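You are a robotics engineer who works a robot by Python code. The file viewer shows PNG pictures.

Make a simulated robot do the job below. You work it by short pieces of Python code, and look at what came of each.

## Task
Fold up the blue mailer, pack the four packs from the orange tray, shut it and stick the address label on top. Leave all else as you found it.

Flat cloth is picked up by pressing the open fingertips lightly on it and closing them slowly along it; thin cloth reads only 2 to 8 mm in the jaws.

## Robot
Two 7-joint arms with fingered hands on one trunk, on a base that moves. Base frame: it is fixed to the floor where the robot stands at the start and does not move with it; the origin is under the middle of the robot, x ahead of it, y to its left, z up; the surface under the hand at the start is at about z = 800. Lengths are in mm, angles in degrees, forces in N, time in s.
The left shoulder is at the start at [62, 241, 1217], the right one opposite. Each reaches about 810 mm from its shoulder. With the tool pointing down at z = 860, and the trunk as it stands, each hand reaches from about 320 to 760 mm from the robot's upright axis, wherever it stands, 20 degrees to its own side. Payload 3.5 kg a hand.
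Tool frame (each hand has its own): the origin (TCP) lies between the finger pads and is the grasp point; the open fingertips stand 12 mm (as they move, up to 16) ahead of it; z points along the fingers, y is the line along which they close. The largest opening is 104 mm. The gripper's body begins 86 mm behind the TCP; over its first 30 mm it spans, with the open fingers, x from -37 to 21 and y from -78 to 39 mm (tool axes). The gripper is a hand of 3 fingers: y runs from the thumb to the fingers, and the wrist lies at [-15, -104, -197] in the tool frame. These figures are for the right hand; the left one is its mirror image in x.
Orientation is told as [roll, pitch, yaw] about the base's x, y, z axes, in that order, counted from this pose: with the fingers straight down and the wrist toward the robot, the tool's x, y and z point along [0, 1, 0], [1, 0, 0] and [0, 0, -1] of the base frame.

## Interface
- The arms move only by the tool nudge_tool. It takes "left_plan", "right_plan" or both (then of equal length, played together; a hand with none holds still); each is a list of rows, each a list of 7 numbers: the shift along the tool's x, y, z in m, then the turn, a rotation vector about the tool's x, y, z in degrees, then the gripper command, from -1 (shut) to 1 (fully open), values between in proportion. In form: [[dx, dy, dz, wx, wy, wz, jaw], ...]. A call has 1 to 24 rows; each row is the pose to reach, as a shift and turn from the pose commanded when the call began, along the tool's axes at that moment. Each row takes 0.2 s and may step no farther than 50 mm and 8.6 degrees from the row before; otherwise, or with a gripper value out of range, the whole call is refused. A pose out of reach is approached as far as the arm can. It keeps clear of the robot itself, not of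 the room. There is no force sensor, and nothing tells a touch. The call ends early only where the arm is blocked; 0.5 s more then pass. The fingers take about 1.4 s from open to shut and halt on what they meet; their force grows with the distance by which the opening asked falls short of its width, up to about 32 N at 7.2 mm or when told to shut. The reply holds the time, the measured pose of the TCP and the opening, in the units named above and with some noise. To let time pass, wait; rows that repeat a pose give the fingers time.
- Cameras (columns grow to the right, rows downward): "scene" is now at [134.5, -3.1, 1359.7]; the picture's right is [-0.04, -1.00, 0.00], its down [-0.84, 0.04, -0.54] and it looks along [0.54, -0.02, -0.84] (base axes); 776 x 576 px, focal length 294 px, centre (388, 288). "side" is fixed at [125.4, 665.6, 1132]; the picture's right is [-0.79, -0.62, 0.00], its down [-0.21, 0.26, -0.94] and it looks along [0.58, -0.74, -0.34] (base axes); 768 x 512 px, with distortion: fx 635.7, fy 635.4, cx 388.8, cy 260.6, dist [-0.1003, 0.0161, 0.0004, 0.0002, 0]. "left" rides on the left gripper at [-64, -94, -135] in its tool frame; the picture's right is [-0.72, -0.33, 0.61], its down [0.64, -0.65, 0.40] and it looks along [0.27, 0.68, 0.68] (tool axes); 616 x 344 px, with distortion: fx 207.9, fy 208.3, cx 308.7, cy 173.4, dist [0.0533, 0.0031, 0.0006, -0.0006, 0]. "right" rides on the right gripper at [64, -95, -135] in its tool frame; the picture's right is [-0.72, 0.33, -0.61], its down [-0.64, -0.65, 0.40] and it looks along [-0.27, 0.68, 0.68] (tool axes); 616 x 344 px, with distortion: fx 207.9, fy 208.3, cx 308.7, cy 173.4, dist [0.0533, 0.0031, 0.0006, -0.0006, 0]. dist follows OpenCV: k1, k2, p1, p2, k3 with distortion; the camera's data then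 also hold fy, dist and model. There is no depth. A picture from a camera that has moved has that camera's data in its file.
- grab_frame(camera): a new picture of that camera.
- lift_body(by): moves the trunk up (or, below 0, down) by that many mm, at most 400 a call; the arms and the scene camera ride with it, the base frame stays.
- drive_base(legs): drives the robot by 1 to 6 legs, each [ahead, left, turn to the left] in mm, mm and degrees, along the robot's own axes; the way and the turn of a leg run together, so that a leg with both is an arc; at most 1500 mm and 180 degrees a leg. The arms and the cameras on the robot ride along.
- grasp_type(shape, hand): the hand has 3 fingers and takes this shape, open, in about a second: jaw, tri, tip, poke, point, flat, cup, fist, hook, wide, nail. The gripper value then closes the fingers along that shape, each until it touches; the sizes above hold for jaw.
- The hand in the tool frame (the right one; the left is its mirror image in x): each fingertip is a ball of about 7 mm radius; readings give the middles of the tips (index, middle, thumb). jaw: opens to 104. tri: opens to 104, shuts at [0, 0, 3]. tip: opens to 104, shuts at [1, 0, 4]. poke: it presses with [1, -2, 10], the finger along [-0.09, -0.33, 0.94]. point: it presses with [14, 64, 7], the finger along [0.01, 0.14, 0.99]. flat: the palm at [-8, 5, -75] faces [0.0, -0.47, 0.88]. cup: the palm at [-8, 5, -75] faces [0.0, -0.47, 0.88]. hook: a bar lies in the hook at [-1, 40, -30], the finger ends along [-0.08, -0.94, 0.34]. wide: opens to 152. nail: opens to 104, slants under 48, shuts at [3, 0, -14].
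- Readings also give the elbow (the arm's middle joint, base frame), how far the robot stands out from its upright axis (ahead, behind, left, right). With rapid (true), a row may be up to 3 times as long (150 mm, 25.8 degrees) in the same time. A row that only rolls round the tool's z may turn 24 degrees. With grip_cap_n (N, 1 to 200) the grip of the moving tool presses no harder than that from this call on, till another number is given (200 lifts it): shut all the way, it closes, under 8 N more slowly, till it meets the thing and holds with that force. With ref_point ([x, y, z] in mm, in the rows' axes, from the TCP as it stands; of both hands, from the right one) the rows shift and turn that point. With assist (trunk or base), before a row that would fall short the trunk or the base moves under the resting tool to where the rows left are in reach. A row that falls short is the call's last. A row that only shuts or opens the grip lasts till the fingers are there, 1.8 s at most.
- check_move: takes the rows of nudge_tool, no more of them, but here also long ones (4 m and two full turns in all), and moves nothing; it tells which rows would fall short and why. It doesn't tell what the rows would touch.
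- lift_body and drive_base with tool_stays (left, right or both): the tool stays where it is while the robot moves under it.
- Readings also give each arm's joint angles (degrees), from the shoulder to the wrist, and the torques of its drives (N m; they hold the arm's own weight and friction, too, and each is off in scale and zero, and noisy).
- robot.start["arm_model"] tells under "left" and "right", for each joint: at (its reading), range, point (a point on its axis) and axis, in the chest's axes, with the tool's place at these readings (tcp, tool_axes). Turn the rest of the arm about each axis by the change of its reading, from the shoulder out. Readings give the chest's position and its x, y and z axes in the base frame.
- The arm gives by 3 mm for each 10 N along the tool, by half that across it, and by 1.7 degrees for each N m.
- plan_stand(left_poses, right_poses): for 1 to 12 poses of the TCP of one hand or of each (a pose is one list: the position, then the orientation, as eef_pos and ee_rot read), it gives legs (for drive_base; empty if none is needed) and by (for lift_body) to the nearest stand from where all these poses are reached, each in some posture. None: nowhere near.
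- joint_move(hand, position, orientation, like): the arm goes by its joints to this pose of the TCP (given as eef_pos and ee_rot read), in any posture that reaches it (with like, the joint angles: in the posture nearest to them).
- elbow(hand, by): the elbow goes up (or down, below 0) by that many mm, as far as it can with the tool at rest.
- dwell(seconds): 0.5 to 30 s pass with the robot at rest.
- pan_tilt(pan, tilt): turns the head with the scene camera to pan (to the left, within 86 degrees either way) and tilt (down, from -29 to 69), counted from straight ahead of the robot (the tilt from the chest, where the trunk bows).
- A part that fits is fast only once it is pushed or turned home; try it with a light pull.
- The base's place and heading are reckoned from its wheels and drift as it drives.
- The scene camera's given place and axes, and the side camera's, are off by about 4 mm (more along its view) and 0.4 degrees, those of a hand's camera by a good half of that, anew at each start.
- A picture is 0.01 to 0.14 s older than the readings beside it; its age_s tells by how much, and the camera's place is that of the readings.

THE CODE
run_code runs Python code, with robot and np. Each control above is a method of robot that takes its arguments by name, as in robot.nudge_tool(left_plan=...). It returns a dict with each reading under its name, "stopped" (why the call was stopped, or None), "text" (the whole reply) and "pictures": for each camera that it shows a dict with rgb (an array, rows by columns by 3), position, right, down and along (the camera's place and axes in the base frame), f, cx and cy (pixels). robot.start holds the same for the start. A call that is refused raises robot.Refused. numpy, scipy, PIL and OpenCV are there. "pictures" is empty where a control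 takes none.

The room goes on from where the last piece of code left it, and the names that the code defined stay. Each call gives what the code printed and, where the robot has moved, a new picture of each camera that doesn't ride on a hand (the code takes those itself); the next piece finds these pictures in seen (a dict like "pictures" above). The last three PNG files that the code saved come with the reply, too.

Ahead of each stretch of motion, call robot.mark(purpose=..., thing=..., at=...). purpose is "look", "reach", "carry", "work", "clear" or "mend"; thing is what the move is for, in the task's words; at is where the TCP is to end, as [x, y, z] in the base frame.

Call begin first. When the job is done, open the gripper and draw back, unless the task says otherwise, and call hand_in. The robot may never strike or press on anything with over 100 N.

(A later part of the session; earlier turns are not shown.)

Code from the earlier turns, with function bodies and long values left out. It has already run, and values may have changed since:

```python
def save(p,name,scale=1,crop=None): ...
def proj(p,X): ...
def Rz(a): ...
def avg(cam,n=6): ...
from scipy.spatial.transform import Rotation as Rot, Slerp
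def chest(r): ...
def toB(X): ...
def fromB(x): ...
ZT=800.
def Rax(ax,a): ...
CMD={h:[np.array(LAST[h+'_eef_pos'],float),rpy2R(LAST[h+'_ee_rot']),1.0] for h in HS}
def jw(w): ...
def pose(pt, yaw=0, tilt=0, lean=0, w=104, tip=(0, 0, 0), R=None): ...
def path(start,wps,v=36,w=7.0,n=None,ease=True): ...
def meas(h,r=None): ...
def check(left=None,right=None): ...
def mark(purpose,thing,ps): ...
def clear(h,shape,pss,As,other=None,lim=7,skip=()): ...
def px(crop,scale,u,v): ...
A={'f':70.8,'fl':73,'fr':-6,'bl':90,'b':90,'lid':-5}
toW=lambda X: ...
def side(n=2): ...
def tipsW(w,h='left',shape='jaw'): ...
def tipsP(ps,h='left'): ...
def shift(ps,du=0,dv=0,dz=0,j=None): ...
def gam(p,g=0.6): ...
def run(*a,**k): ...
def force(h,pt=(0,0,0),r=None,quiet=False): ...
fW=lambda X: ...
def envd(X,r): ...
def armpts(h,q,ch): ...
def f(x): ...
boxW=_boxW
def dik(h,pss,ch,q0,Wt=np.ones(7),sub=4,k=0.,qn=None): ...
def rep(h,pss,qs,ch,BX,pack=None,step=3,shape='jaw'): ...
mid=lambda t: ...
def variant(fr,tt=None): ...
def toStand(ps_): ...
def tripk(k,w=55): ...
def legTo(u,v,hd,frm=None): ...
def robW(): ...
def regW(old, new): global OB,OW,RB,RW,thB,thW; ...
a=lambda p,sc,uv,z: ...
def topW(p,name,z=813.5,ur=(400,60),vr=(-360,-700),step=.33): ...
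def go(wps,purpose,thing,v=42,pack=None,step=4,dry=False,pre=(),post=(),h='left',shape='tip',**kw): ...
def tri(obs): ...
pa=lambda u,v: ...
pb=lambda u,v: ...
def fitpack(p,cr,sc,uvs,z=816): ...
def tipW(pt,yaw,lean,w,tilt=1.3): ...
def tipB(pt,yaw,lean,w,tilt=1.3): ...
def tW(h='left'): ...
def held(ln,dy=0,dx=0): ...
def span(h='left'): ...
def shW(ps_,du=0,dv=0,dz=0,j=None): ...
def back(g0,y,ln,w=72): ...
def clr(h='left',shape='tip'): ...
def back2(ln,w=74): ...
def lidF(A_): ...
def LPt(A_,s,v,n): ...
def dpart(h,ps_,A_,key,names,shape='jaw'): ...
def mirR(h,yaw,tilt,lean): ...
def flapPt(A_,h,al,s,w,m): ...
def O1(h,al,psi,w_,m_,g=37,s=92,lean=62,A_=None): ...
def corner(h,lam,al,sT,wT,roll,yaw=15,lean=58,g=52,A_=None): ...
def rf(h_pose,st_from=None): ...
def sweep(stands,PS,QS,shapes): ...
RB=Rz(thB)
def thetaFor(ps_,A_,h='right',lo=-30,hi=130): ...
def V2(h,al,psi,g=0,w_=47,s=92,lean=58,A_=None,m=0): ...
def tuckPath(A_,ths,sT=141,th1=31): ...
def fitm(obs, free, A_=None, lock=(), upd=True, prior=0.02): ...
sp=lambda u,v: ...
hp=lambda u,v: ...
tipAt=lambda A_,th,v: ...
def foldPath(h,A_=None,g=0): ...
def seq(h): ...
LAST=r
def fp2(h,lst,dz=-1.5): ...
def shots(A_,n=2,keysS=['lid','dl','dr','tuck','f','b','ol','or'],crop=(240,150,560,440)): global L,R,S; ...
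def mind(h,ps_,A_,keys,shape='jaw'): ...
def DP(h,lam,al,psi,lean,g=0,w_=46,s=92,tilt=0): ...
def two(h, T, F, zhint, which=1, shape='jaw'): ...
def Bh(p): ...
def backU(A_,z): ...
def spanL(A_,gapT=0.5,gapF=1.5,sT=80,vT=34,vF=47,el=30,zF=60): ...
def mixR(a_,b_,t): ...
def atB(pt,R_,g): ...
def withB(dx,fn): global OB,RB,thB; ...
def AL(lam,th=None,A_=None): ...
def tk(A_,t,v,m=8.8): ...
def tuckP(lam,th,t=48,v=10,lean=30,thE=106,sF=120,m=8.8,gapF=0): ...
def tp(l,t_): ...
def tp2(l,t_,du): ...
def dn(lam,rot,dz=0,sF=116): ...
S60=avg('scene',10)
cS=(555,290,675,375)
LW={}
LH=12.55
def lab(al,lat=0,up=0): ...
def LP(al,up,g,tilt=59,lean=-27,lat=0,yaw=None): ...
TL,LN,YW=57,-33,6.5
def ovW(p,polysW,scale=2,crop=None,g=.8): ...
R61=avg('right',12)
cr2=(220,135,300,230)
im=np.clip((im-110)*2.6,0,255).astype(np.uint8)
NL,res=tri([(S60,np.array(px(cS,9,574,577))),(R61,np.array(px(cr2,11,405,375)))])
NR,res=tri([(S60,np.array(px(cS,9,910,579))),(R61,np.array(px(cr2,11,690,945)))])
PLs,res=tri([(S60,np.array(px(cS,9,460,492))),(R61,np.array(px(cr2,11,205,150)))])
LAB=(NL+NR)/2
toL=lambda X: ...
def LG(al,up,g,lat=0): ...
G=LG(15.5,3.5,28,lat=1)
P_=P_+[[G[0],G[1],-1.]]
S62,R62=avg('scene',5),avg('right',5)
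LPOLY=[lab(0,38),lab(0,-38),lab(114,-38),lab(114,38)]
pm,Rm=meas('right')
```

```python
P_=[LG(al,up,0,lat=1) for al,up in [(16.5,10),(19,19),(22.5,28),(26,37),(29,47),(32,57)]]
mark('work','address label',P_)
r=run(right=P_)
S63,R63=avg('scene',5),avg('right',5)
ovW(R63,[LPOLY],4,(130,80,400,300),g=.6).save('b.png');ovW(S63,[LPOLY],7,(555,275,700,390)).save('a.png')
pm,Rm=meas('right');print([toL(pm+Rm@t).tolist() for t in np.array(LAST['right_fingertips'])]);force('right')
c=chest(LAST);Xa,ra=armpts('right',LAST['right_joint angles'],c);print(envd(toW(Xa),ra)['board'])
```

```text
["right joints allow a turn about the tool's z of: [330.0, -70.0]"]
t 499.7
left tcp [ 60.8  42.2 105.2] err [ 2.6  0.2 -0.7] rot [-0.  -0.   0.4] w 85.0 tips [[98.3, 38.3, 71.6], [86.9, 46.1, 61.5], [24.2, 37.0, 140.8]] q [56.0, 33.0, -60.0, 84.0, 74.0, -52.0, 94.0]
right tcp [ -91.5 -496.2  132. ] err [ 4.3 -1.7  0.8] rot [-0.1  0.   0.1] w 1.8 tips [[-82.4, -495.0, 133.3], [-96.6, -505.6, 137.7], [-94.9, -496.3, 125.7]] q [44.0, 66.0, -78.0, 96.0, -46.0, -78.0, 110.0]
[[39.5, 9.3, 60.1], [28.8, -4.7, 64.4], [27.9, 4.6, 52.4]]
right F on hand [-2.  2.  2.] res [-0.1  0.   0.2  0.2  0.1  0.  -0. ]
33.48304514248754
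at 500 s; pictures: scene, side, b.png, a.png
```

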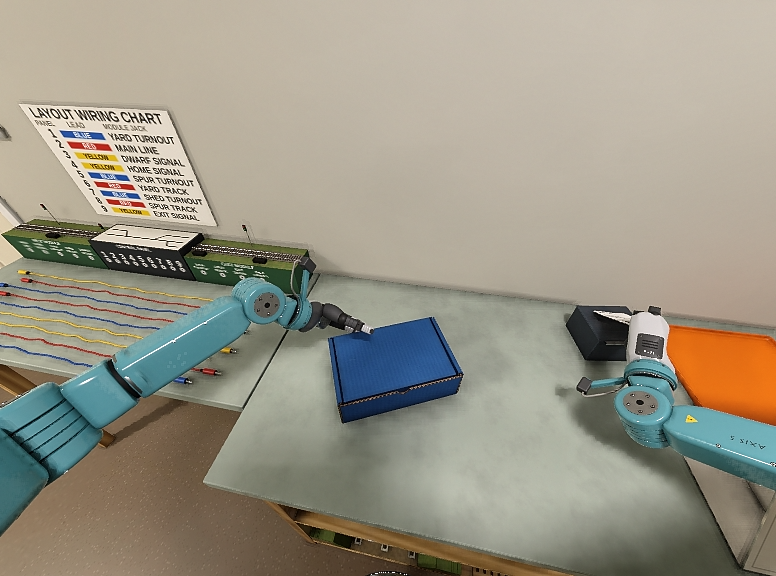

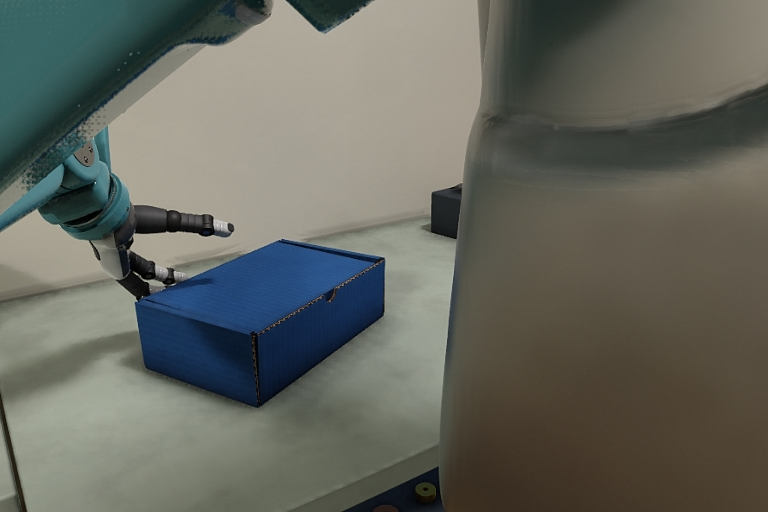

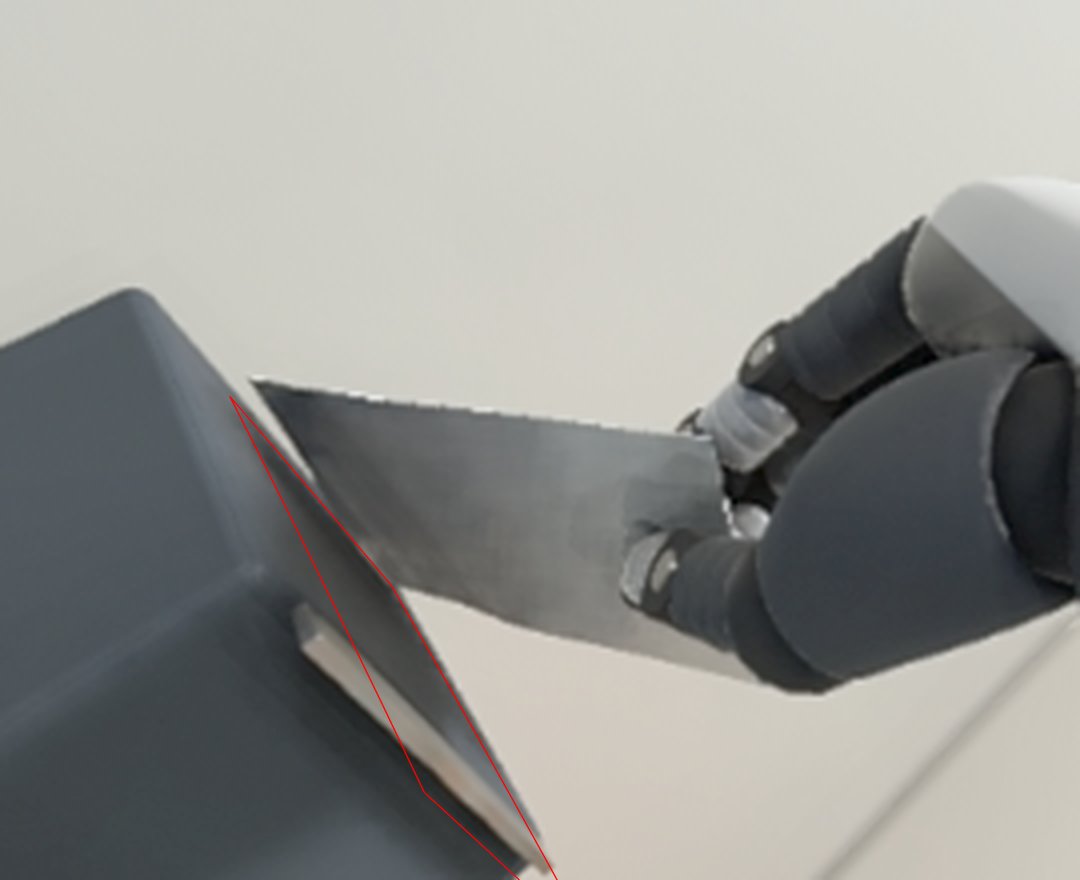

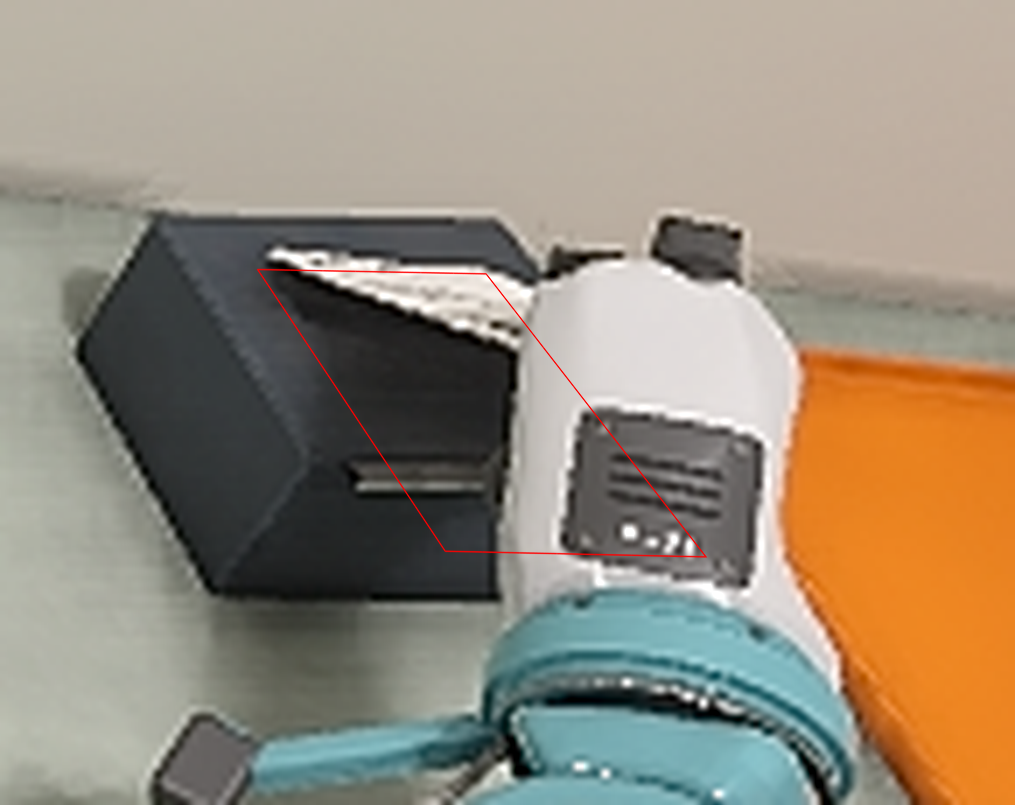

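```python
PLC=pose((-42,-10,165),YW-LH,TL,LN,w=0,tip=(0,0,3.5))
up_=LG(28,84,0,lat=6)
P3=path(CMD['right'],[up_,[fW([160,-190,985]),mixR(up_,PLC,.1),-1],[fW([80,-20,988]),mixR(up_,PLC,.45),-1],PLC],v=40)
gL=(CMD['left'][2]+1)*52;thL=tipsW(gL,'left')[2];RL0=RB.T@CMD['left'][1]
def LT(pt,rot=-35): return pose(pt,w=gL,R=Rax([0,1,0],rot)@RL0,tip=thL)
LPRE=LT((36,62,118))
PL_=path(CMD['left'],[shift(CMD['left'],8,6,3),LPRE],v=30)
print(len(P3),len(PL_),tipsP(LPRE,'left').tolist(),tipsP(LT((38,-8,85)),'left').tolist())
clear('left','jaw',PL_+[LT((38,-8,85))],A,other=('right','jaw',shift(PLC,0,0,-60)),lim=9)
c=chest(LAST)
rep('right',P3,dik('right',P3,c,LAST['right_joint angles'],sub=2),c,boxW(),step=2)
PP_=PL_+path(LPRE,[LT((38,-8,85))]);rep('left',PP_,dik('left',PP_,c,LAST['left_joint angles'],sub=2),c,boxW(),step=3)
check(left=PP_,right=P3+path(PLC,[shift(PLC,0,0,-62)]))
```

```text
14 7 [[134.3, 62.3, 103.8], [131.4, 71.0, 88.9], [36.0, 62.0, 118.0]] [[136.3, -7.7, 70.8], [133.4, 1.0, 55.9], [38.0, -8.0, 85.0]]
0 b:middletip 7
7 lid:thumbtip 1
0 [ 198 -269  953] [ 44  69 -78 102 -44 -79 107] e 0 sw 103 arm board 41 hand disp 50
2 [ 168 -207  983] [ 46  67 -77 115 -43 -88  96] e 0 sw 96 arm board 77 hand disp 80
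4 [ 133 -135  987] [ 45  59 -79 122 -47 -97  86] e 0 sw 86 arm board 87 hand disp 90
6 [ 97 -63 988] [  45   48  -82  124  -52 -105   77] e 0 sw 74 arm board 73 hand box 97
8 [ 69  12 987] [  46   35  -85  122  -57 -110   69] e 0 sw 64 arm board 88 hand box 94
10 [ 43  86 981] [  46   22  -88  115  -60 -112   66] e 0 sw 56 arm board 137 hand box 80
12 [ 20 162 970] [  45    9  -90  103  -61 -111   66] e 0 sw 51 arm box 136 hand box 69
13 [ 14 181 967] [  45    6  -91  100  -61 -110   66] e 0 sw 50 arm box 132 hand box 67
0 [ 85 284 909] [ 56  33 -59  84  75 -52  92] e 0 sw 64 arm box 146 hand box 7
3 [ 92 303 910] [ 52  38 -59  92  57 -41  94] e 0 sw 66 arm box 143 hand box 34
6 [ 93 308 910] [ 45  38 -57  97  36 -33  99] e 0 sw 63 arm box 129 hand box 34
9 [122 258 882] [ 45  27 -58  87  29 -32  99] e 0 sw 56 arm box 73 hand box 6
10 [128 247 877] [ 45  25 -58  84  28 -32  99] e 0 sw 54 arm box 63 hand box 1
left 11 ['every row is in reach']
right 17 ['every row is in reach']
at 500 s; pictures: scene, side
```

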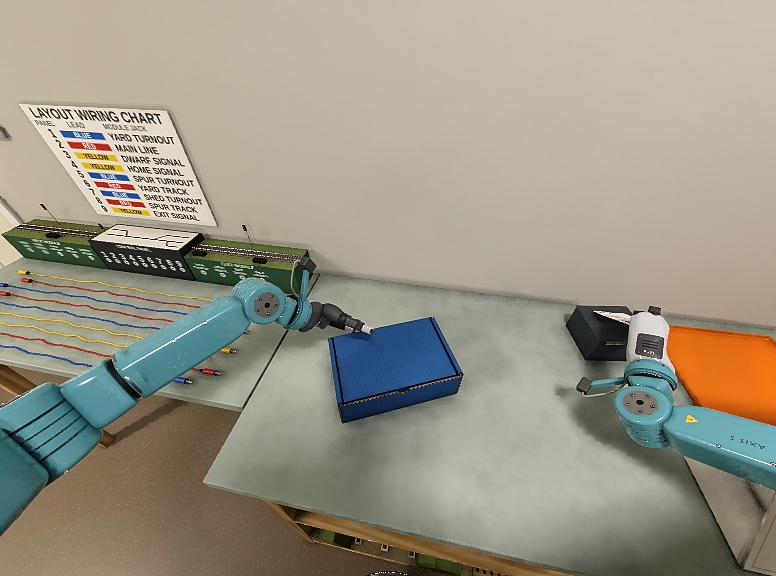

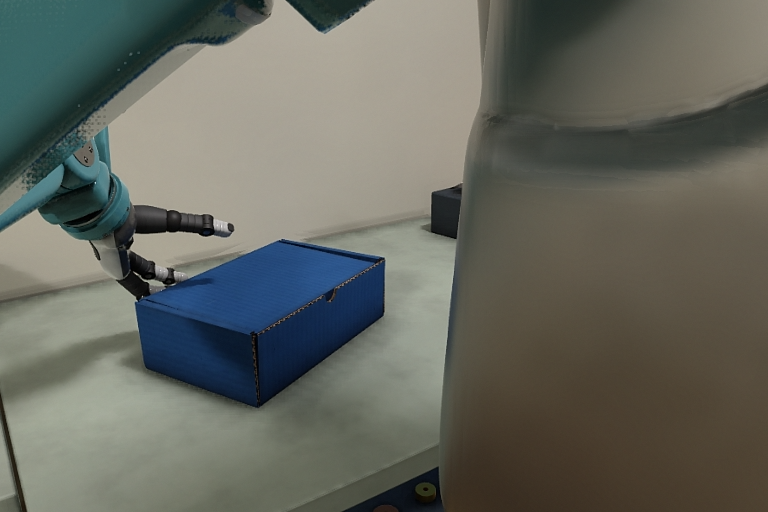

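```python
mark('carry','address label',P3)
r=run(left=[CMD['left']]*3+PL_,right=P3)
S64,R64,L64,SD64=avg('scene',6),avg('right',5),avg('left',5),side(3)
save(gam(SD64,.8),'a.png',3,(90,100,470,420));save(gam(S64,.8),'b.png',5,(310,280,490,430));save(gam(R64,.7),'c.png',2)
```

```text
["left joints allow a turn about the tool's z of: [100.0, -130.0]", "right joints allow a turn about the tool's z of: [30.0, -230.0]"]
t 503.1
left tcp [ 87.7  65.  108.5] err [ 2.4 -1.1 -1.1] rot [ 0.1 -0.1  0.5] w 85.0 tips [[137.7, 61.3, 102.5], [134.1, 69.1, 87.7], [37.3, 59.5, 116.6]] q [44.0, 38.0, -56.0, 97.0, 35.0, -34.0, 99.0]
right tcp [-42.1  -7.7 165. ] err [ 2.1  0.1 -1.6] rot [ 0.  -0.2  0.2] w 0.0 tips [[-33.5, -5.4, 165.7], [-44.1, -17.9, 169.5], [-45.3, -8.8, 158.6]] q [32.0, 4.0, -77.0, 100.0, -74.0, -97.0, 61.0]
at 503 s; pictures: scene, side, a.png, b.png, c.png
```

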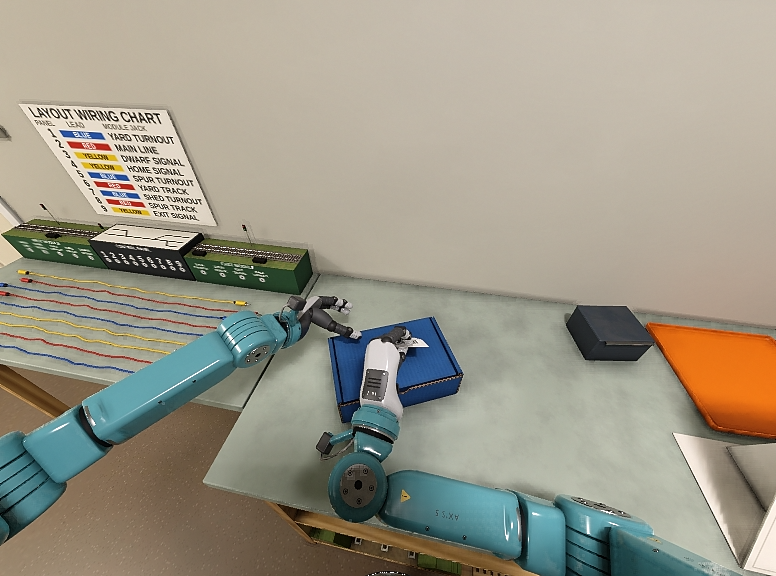

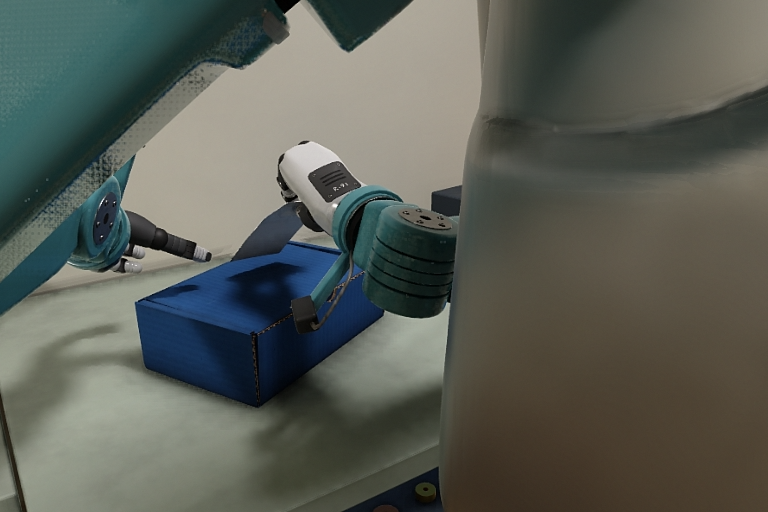

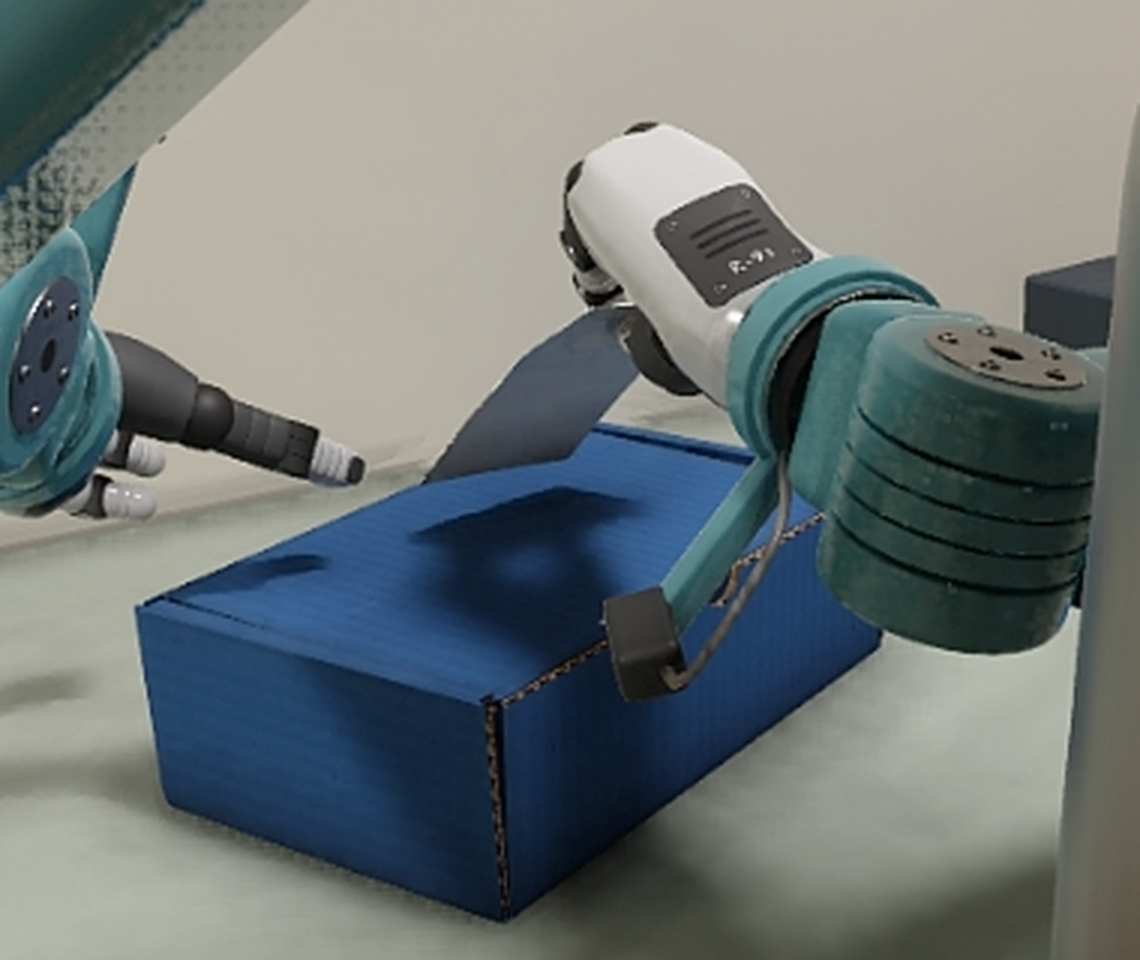

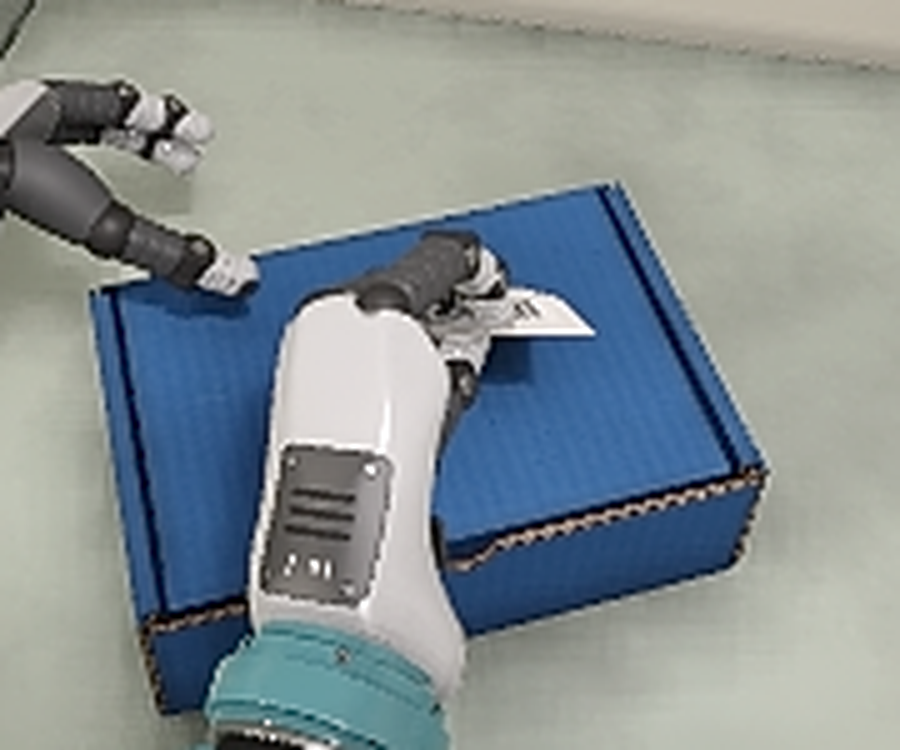

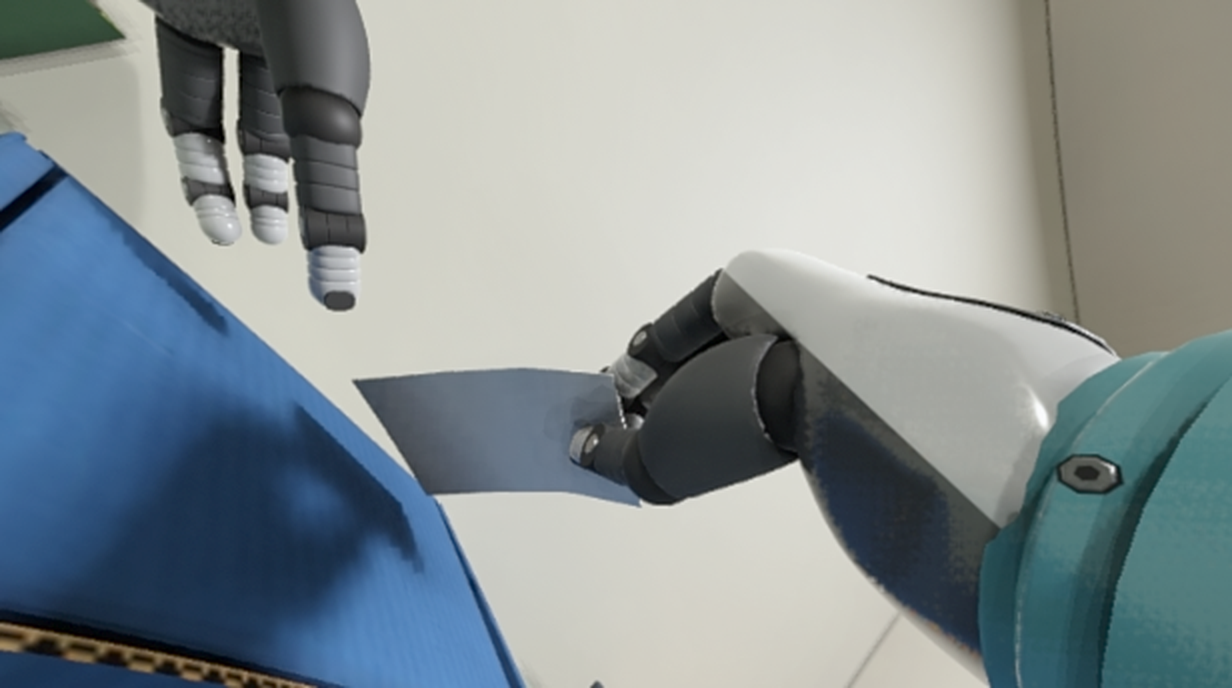

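```python
save(gam(L64,.7),'a.png',2)
save(gam(L64,.7),'b.png',5,(330,190,530,344))
save(gam(R64,.7),'c.png',6,(160,160,340,270))
```

```text
at 503 s; pictures: a.png, b.png, c.png
```

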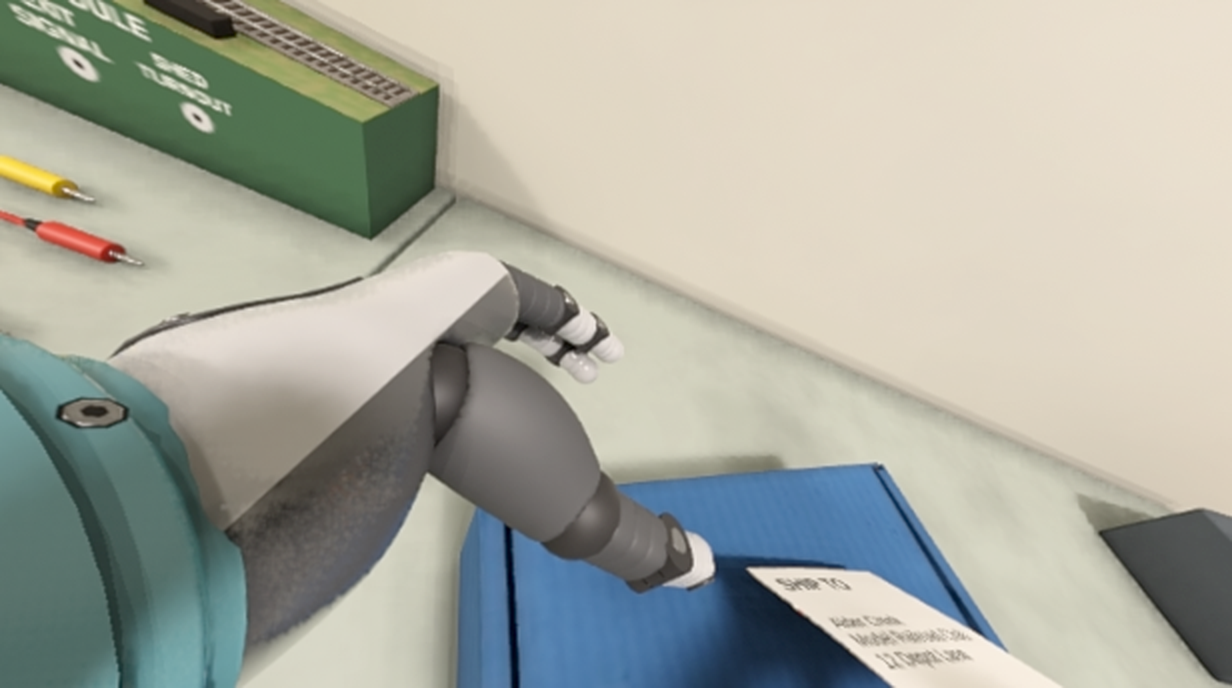

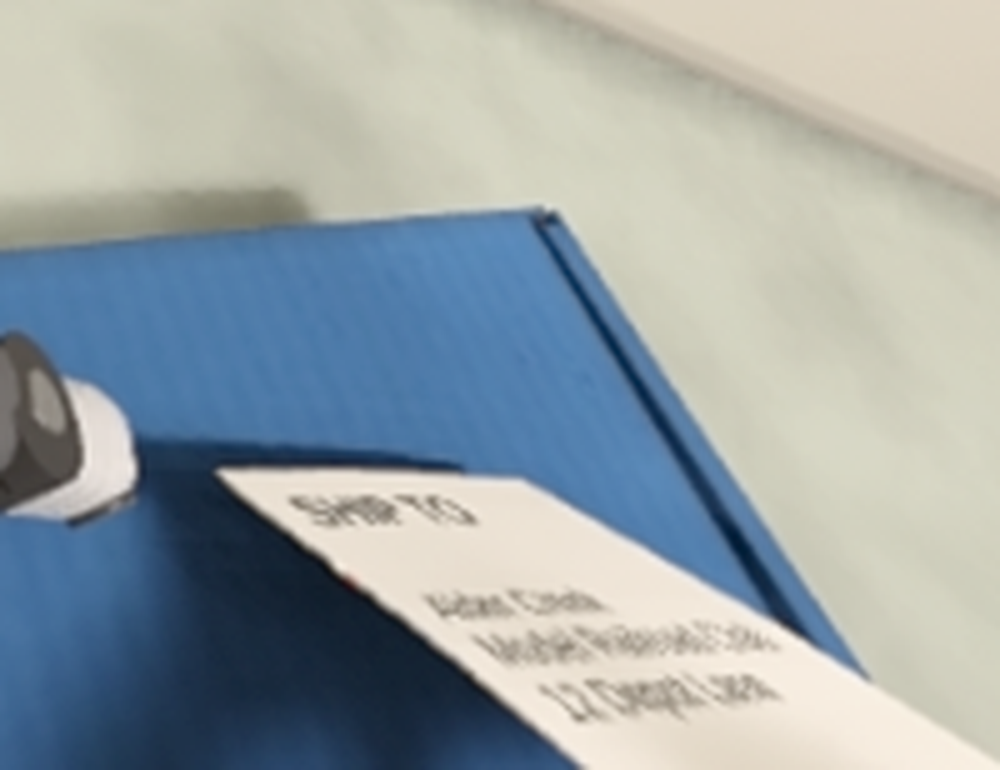

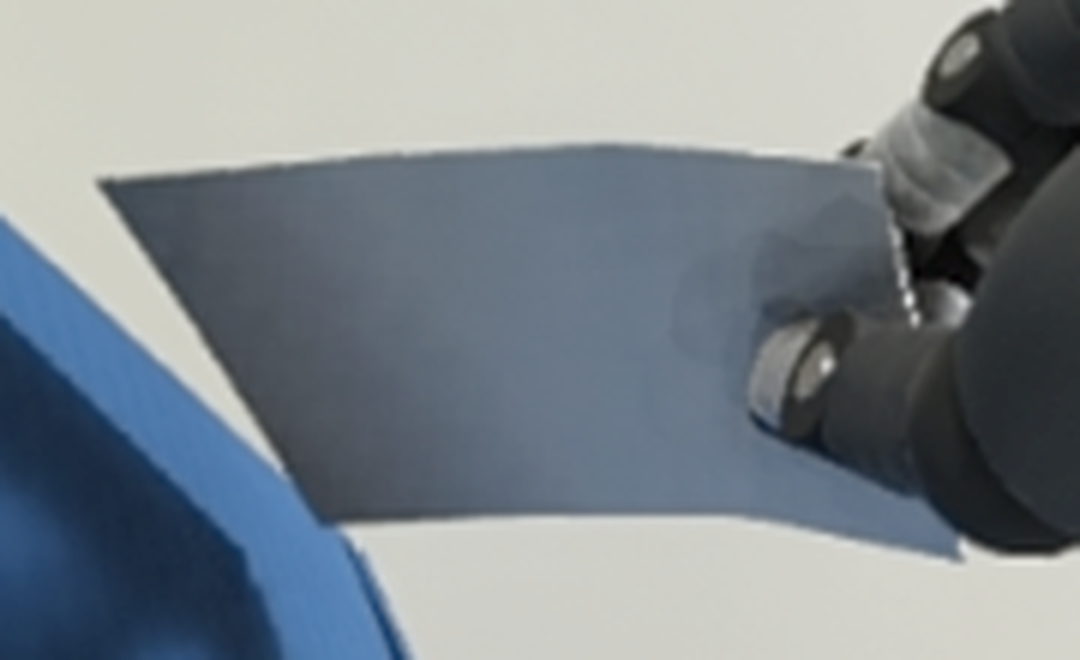

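```python
cb=(330,190,530,344);cc=(160,160,340,270);cs_=(310,280,490,430);cd2=(90,100,470,420)
obs=[(S64,px(cs_,5,90,291),(76.5,121.5,78)),(S64,px(cs_,5,618,181),(76.5,-121.5,78)),(S64,px(cs_,5,141,625),(-77,121,78)),(S64,px(cs_,5,768,468),(-77,-121,78)),(S64,px(cs_,5,162,713),(-77.5,121,0)),(S64,px(cs_,5,737,566),(-77.5,-121,0)),
     (L64,px(cb,5,557,210),(76.5,-121.5,78)),(L64,(476/2,508/2),(76.5,121.5,78))]
x=fitm(obs,[],upd=True,prior=.01)
def triB(obs):
    X,res=tri(obs);return (toB(fW(X))-[0,0,ZT]).round(1),res
FLc=triB([(L64,np.array(px(cb,5,215,469))),(R64,np.array(px(cc,6,96,183)))]);print(FLc)
FRc=triB([(L64,np.array(px(cb,5,522,478))),(R64,np.array(px(cc,6,326,522)))]);print(FRc)
NRc=triB([(S64,np.array(px(cs_,5,597,336))),(R64,np.array(px(cc,6,963,558)))]);print(NRc)
print(triB([(SD64,np.array(px(cd2,3,420,486))),(R64,np.array(px(cc,6,96,183)))]),triB([(SD64,np.array(px(cd2,3,570,459))),(R64,np.array(px(cc,6,326,522)))]))
print(np.linalg.norm(FLc[0]-FRc[0]),np.linalg.norm(NRc[0]-FRc[0]),toB(meas('right')[0])-[0,0,ZT])
```

```text
[-0.7  0.6  1. ] {} res [-0.2, 0.2, -0.4, 0.0, 0.0, -0.5, -1.0, -0.9, 0.4, 1.2, -0.9, -0.1, 0.1, 0.6, 0.5, -0.0]
B [646.8 227.9   0. ] 9.89
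(array([35.6, 23.3, 96.7]), [[0.3, 0.1], [-0.3, -0.1]])
(array([ 25.6, -50.5,  87.8]), [[0.1, 0.0], [-0.1, -0.0]])
(array([-58.7, -50.1, 162.5]), [[-0.5, -0.5], [0.4, 1.4]])
(array([19.4, 33.3, 99.4]), [[0.2, -0.4], [-0.7, -0.0]]) (array([ -1.4, -23.4,  94.6]), [[-1.1, 0.6], [1.4, 0.8]])
75.00433320815537 112.63542959477715 [-41.60058396  -7.60474754 165.        ]
at 503 s; pictures: none, as the robot has not moved
```

```python
FL_,FR_,NR_=FLc[0],FRc[0],NRc[0];wv=(FL_-FR_)/np.linalg.norm(FL_-FR_)
ax=np.cross(wv,[0,1,0]);Rc=Rot.from_rotvec(ax/np.linalg.norm(ax)*np.arcsin(np.linalg.norm(ax))).as_matrix()
Tm=toB(meas('right')[0])-[0,0,ZT];Tc=toB(CMD['right'][0])-[0,0,ZT];eB=Tm-Tc
far=Rc@((FL_+FR_)/2-Tm);near=Rc@(NR_+38*wv-Tm);print('far',far.round(1),'near',near.round(1),'err',eB.round(1))
RN=RB@Rc@RB.T@CMD['right'][1];VC=-10
vT=VC-far[1]
def LD(u,z,g=0): return atB(np.array([u,vT,z])-eB,RN,g)
u0=59-far[0];z0=78-far[2];print(u0,z0,vT)
wps=[LD(u0,z0+9),LD(u0,z0),LD(u0-9,z0-10),LD(u0-17,z0-21),LD(u0-23,z0-35),LD(u0-26,104)]
PD=path(CMD['right'],wps[:1],v=14,w=4)+wps[1:]
for p_ in PD: print((toB(p_[0])-[0,0,ZT]+eB).round(1),mind('right',shift(p_,*eB),A,['lid','f']))
TK=LT((42-1.5,VC+2,84))
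PLT=path(CMD['left'],[LT((40,VC+8,102)),TK],v=25)
clear('left','jaw',PLT,A,other=('right','jaw',PD[-1]),lim=6)
check(right=PD);check(left=PLT)
c=chest(LAST);rep('right',PD,dik('right',PD,c,LAST['right_joint angles'],sub=2),c,boxW(),step=3)
```

```text
far [ 72.9  -4.9 -72.1] near [-11.3  -6.4   2.7] err [ 2.1  0.1 -1.6]
-13.933126669574648 150.09803698818416 -5.094699513570172
[-37.   -7.2 164. ] lid:thumb 64, f:cam 61
[-27.8  -6.3 162. ] lid:thumb 62, f:cam 54
[-18.5  -5.5 160.1] lid:cam 55, f:cam 47
[-13.9  -5.1 159.1] lid:cam 51, f:cam 44
[-13.9  -5.1 150.1] lid:cam 48, f:cam 40
[-22.9  -5.1 140.1] lid:thumb 39, f:thumb 41
[-30.9  -5.1 129.1] lid:thumb 28, f:thumb 29
[-36.9  -5.1 115.1] lid:thumb 14, f:thumb 15
[-39.9  -5.1 104. ] lid:thumb 3, f:thumb 3
4 lid:thumbtip -0
right 9 ['every row is in reach']
left 5 ['every row is in reach']
0 [ 18 184 966] [ 32   5 -78 100 -74 -96  61] e 0 sw 33 arm box 127 hand box 65
3 [ 37 197 961] [ 35   8 -79  98 -72 -89  61] e 0 sw 39 arm box 109 hand box 48
6 [ 22 189 931] [ 32   9 -82  96 -75 -90  66] e 0 sw 38 arm box 113 hand box 31
8 [ 15 184 906] [ 31   9 -83  92 -76 -90  70] e 0 sw 37 arm box 117 hand box 6
at 503 s; pictures: scene, side
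```

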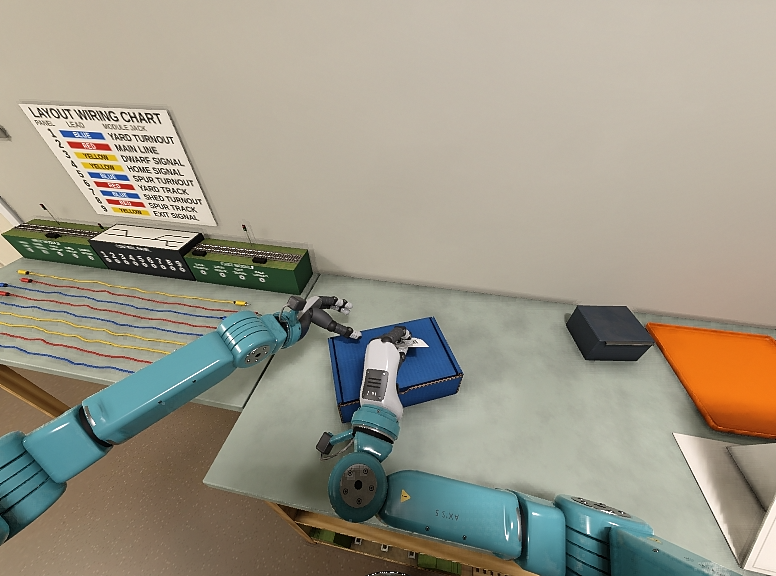

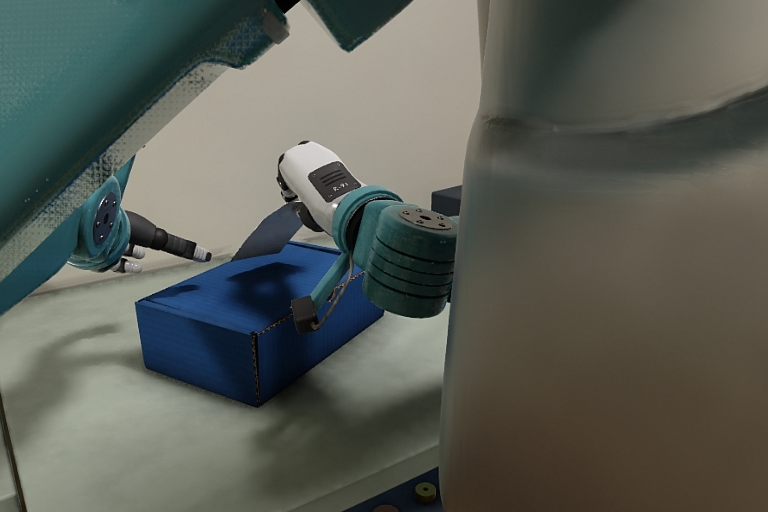

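```python
mark('carry','address label',PD)
r=run(right=PD)
S65,R65,L65,SD65=avg('scene',5),avg('right',4),avg('left',4),side(3)
def ovB(p,pls,scale=2,crop=None,g=.75): return ovW(p,[[toW(fromB(np.array(x,float)+[0,0,ZT])) for x in pl] for pl in pls],scale,crop,g)
TGT=[(59,VC+38,78),(59,VC-38,78),(-55,VC-38,77),(-55,VC+38,77)]
save(gam(SD65,.8),'a.png',3,(90,100,470,420));ovB(L65,[TGT],4,(280,190,560,344)).save('b.png');ovB(R65,[TGT],3,(60,80,420,320)).save('c.png')
force('right')
```

```text
["right joints allow a turn about the tool's z of: [40.0, -220.0]"]
t 505.3
left tcp [ 89.4  63.  108.5] err [ 2.3 -1.  -1.1] rot [ 0.1 -0.1  0.5] w 85.0 tips [[139.3, 58.4, 102.5], [135.9, 66.3, 87.7], [38.9, 58.4, 116.6]] q [45.0, 38.0, -56.0, 97.0, 35.0, -34.0, 99.0]
right tcp [-40.7  -6.3 104.9] err [ 1.4 -1.2 -0.7] rot [ 0.2 -0.   0.3] w 0.0 tips [[-32.4, -2.9, 105.3], [-41.5, -16.1, 110.6], [-43.7, -8.5, 98.7]] q [31.0, 9.0, -83.0, 92.0, -76.0, -90.0, 70.0]
right F on hand [-0.  0.  2.] res [-0.1  0.3  0.2  0.6  0.1  0.1 -0. ]
at 505 s; pictures: scene, side, a.png, b.png, c.png
```

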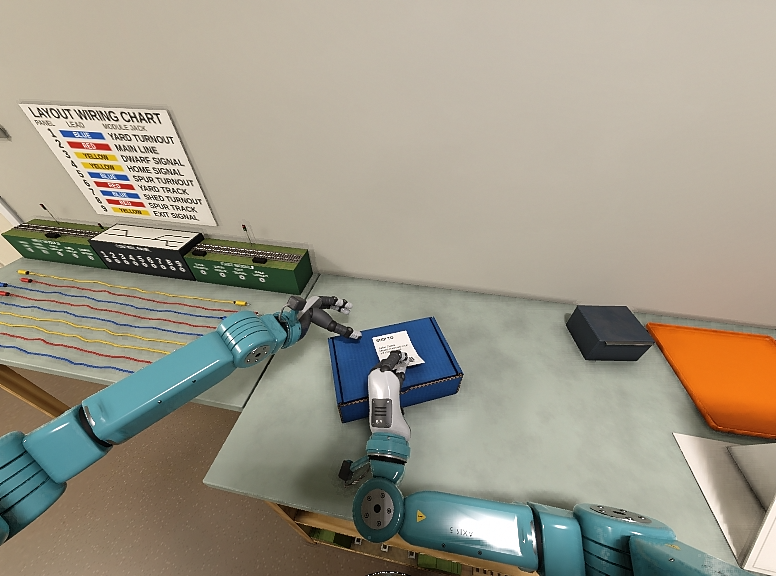

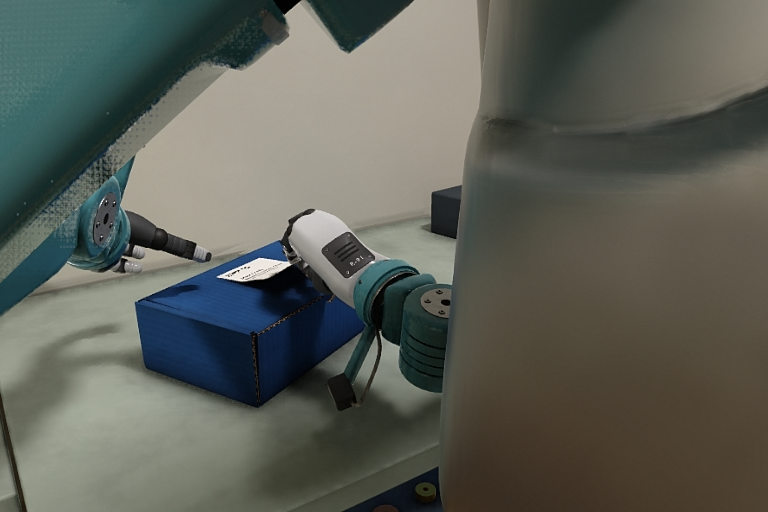

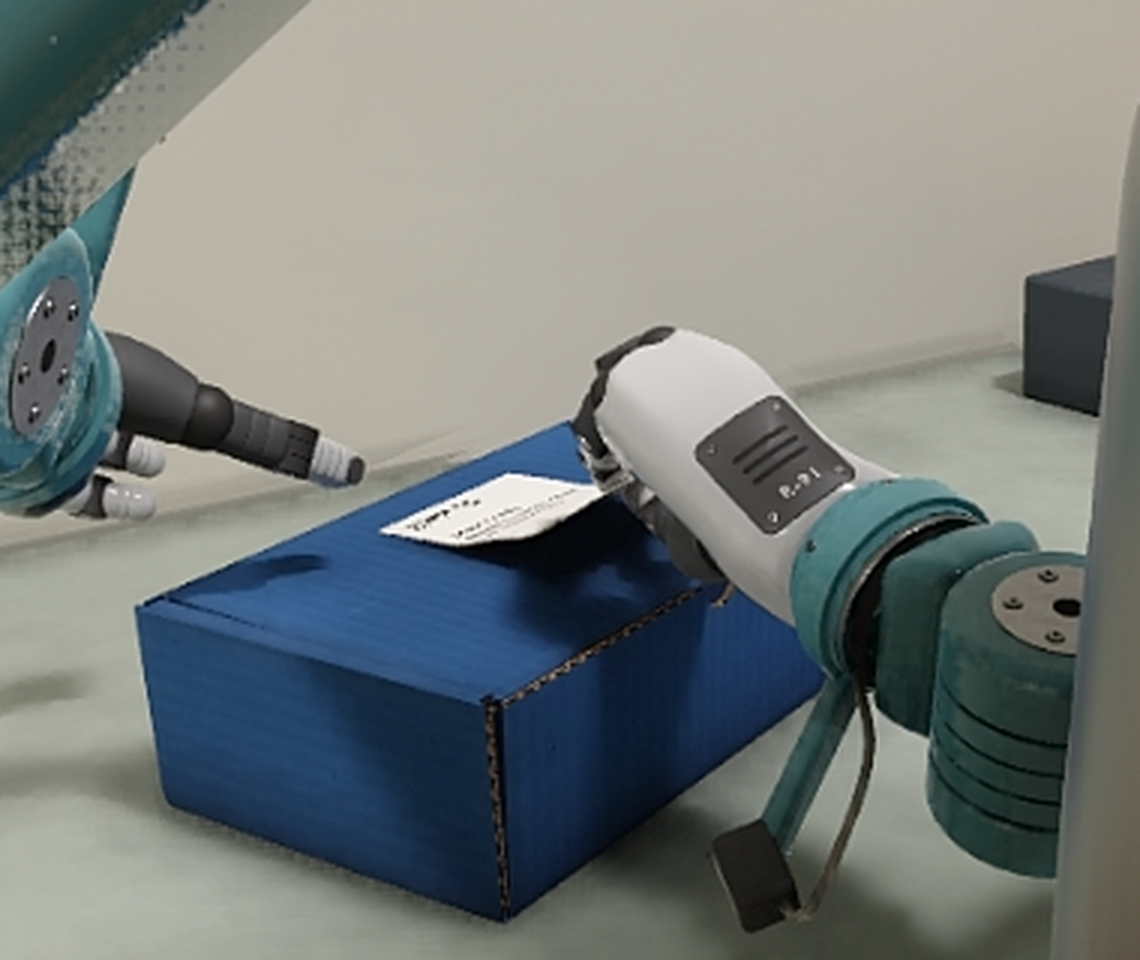

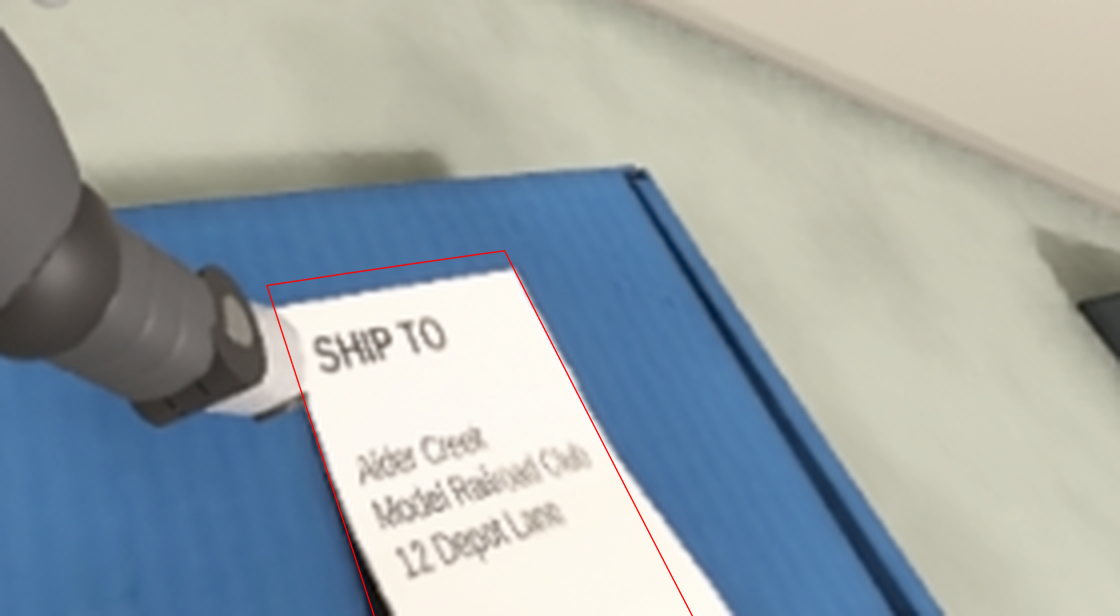

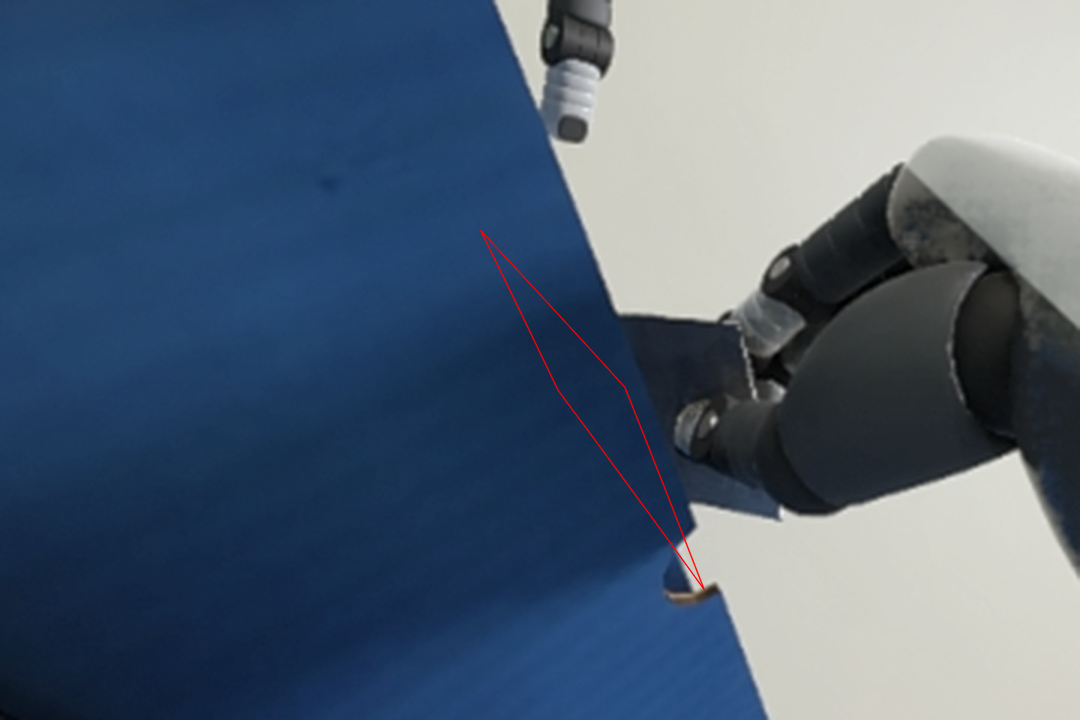

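```python
eL=np.array([2.3,-1,-1.1])
def LTm(u,v,z,rot=-35): return LT(np.array([u,v,z])-eL,rot)
PLT=path(CMD['left'],[LTm(37,VC+10,102,-40),LTm(37,VC,86,-42)],v=25)+[LTm(37,VC,80.5,-42)]
mark('work','address label',PLT)
r=run(left=PLT);force('left')
o1=shift(CMD['right'],3,0,6.5,j=jw(16))
PRo=[o1]+path(o1,[shift(o1,-22,0,1),shift(o1,-50,-8,14,j=jw(24))],v=16)
clear('right','jaw',[shift(p_,*eB) for p_ in PRo],A,lim=6)
mark('clear','address label',PRo)
r=run(right=PRo)
S66,R66,L66,SD66=avg('scene',5),avg('right',3),avg('left',4),side(3)
save(gam(SD66,.8),'a.png',3,(90,100,470,420));ovB(L66,[TGT],4,(280,190,560,344)).save('b.png');ovB(S66,[TGT],5,(310,280,490,430)).save('c.png')
force('left')
```

```text
["left joints allow a turn about the tool's z of: [90.0, -120.0]"]
t 507.0
left tcp [87.7 -4.5 80.5] err [3.  0.5 1.2] rot [-0.2  0.3  0.3] w 85.0 tips [[138.0, -8.3, 80.3], [136.2, -0.5, 65.2], [36.1, -10.3, 85.8]] q [41.0, 24.0, -54.0, 87.0, 16.0, -31.0, 102.0]
right tcp [-40.7  -5.9 105.1] err [ 1.3 -0.8 -0.5] rot [ 0.2 -0.   0.3] w 0.0 tips [[-32.4, -2.5, 105.5], [-41.5, -15.7, 110.8], [-42.9, -8.3, 97.9]] q [31.0, 9.0, -83.0, 92.0, -76.0, -90.0, 70.0]
left F on hand [ 4. -3.  2.] res [-0.5 -0.5  0.7  0.5 -0.3 -0.3 -0.2]
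1 f:thumb 6
["right joints allow a turn about the tool's z of: [50.0, -230.0]"]
t 508.8
left tcp [86.6 -5.9 81.5] err [ 2.  -0.9  2.2] rot [-0.5  0.6  0.3] w 85.6 tips [[137.0, -9.7, 81.1], [135.1, -2.0, 65.9], [34.1, -10.9, 86.1]] q [41.0, 24.0, -54.0, 87.0, 16.0, -31.0, 102.0]
right tcp [-88.  -14.  125.3] err [ 1.1 -0.9 -0.8] rot [ 0.2 -0.   0.3] w 28.6 tips [[-71.9, -9.7, 137.9], [-79.2, -22.2, 143.4], [-100.9, -19.3, 103.8]] q [27.0, 14.0, -85.0, 104.0, -80.0, -94.0, 64.0]
left F on hand [-0. -5.  5.] res [-0.6 -0.5  0.6  0.6 -0.6 -0.3 -0.3]
at 509 s; pictures: scene, side, a.png, b.png, c.png
```

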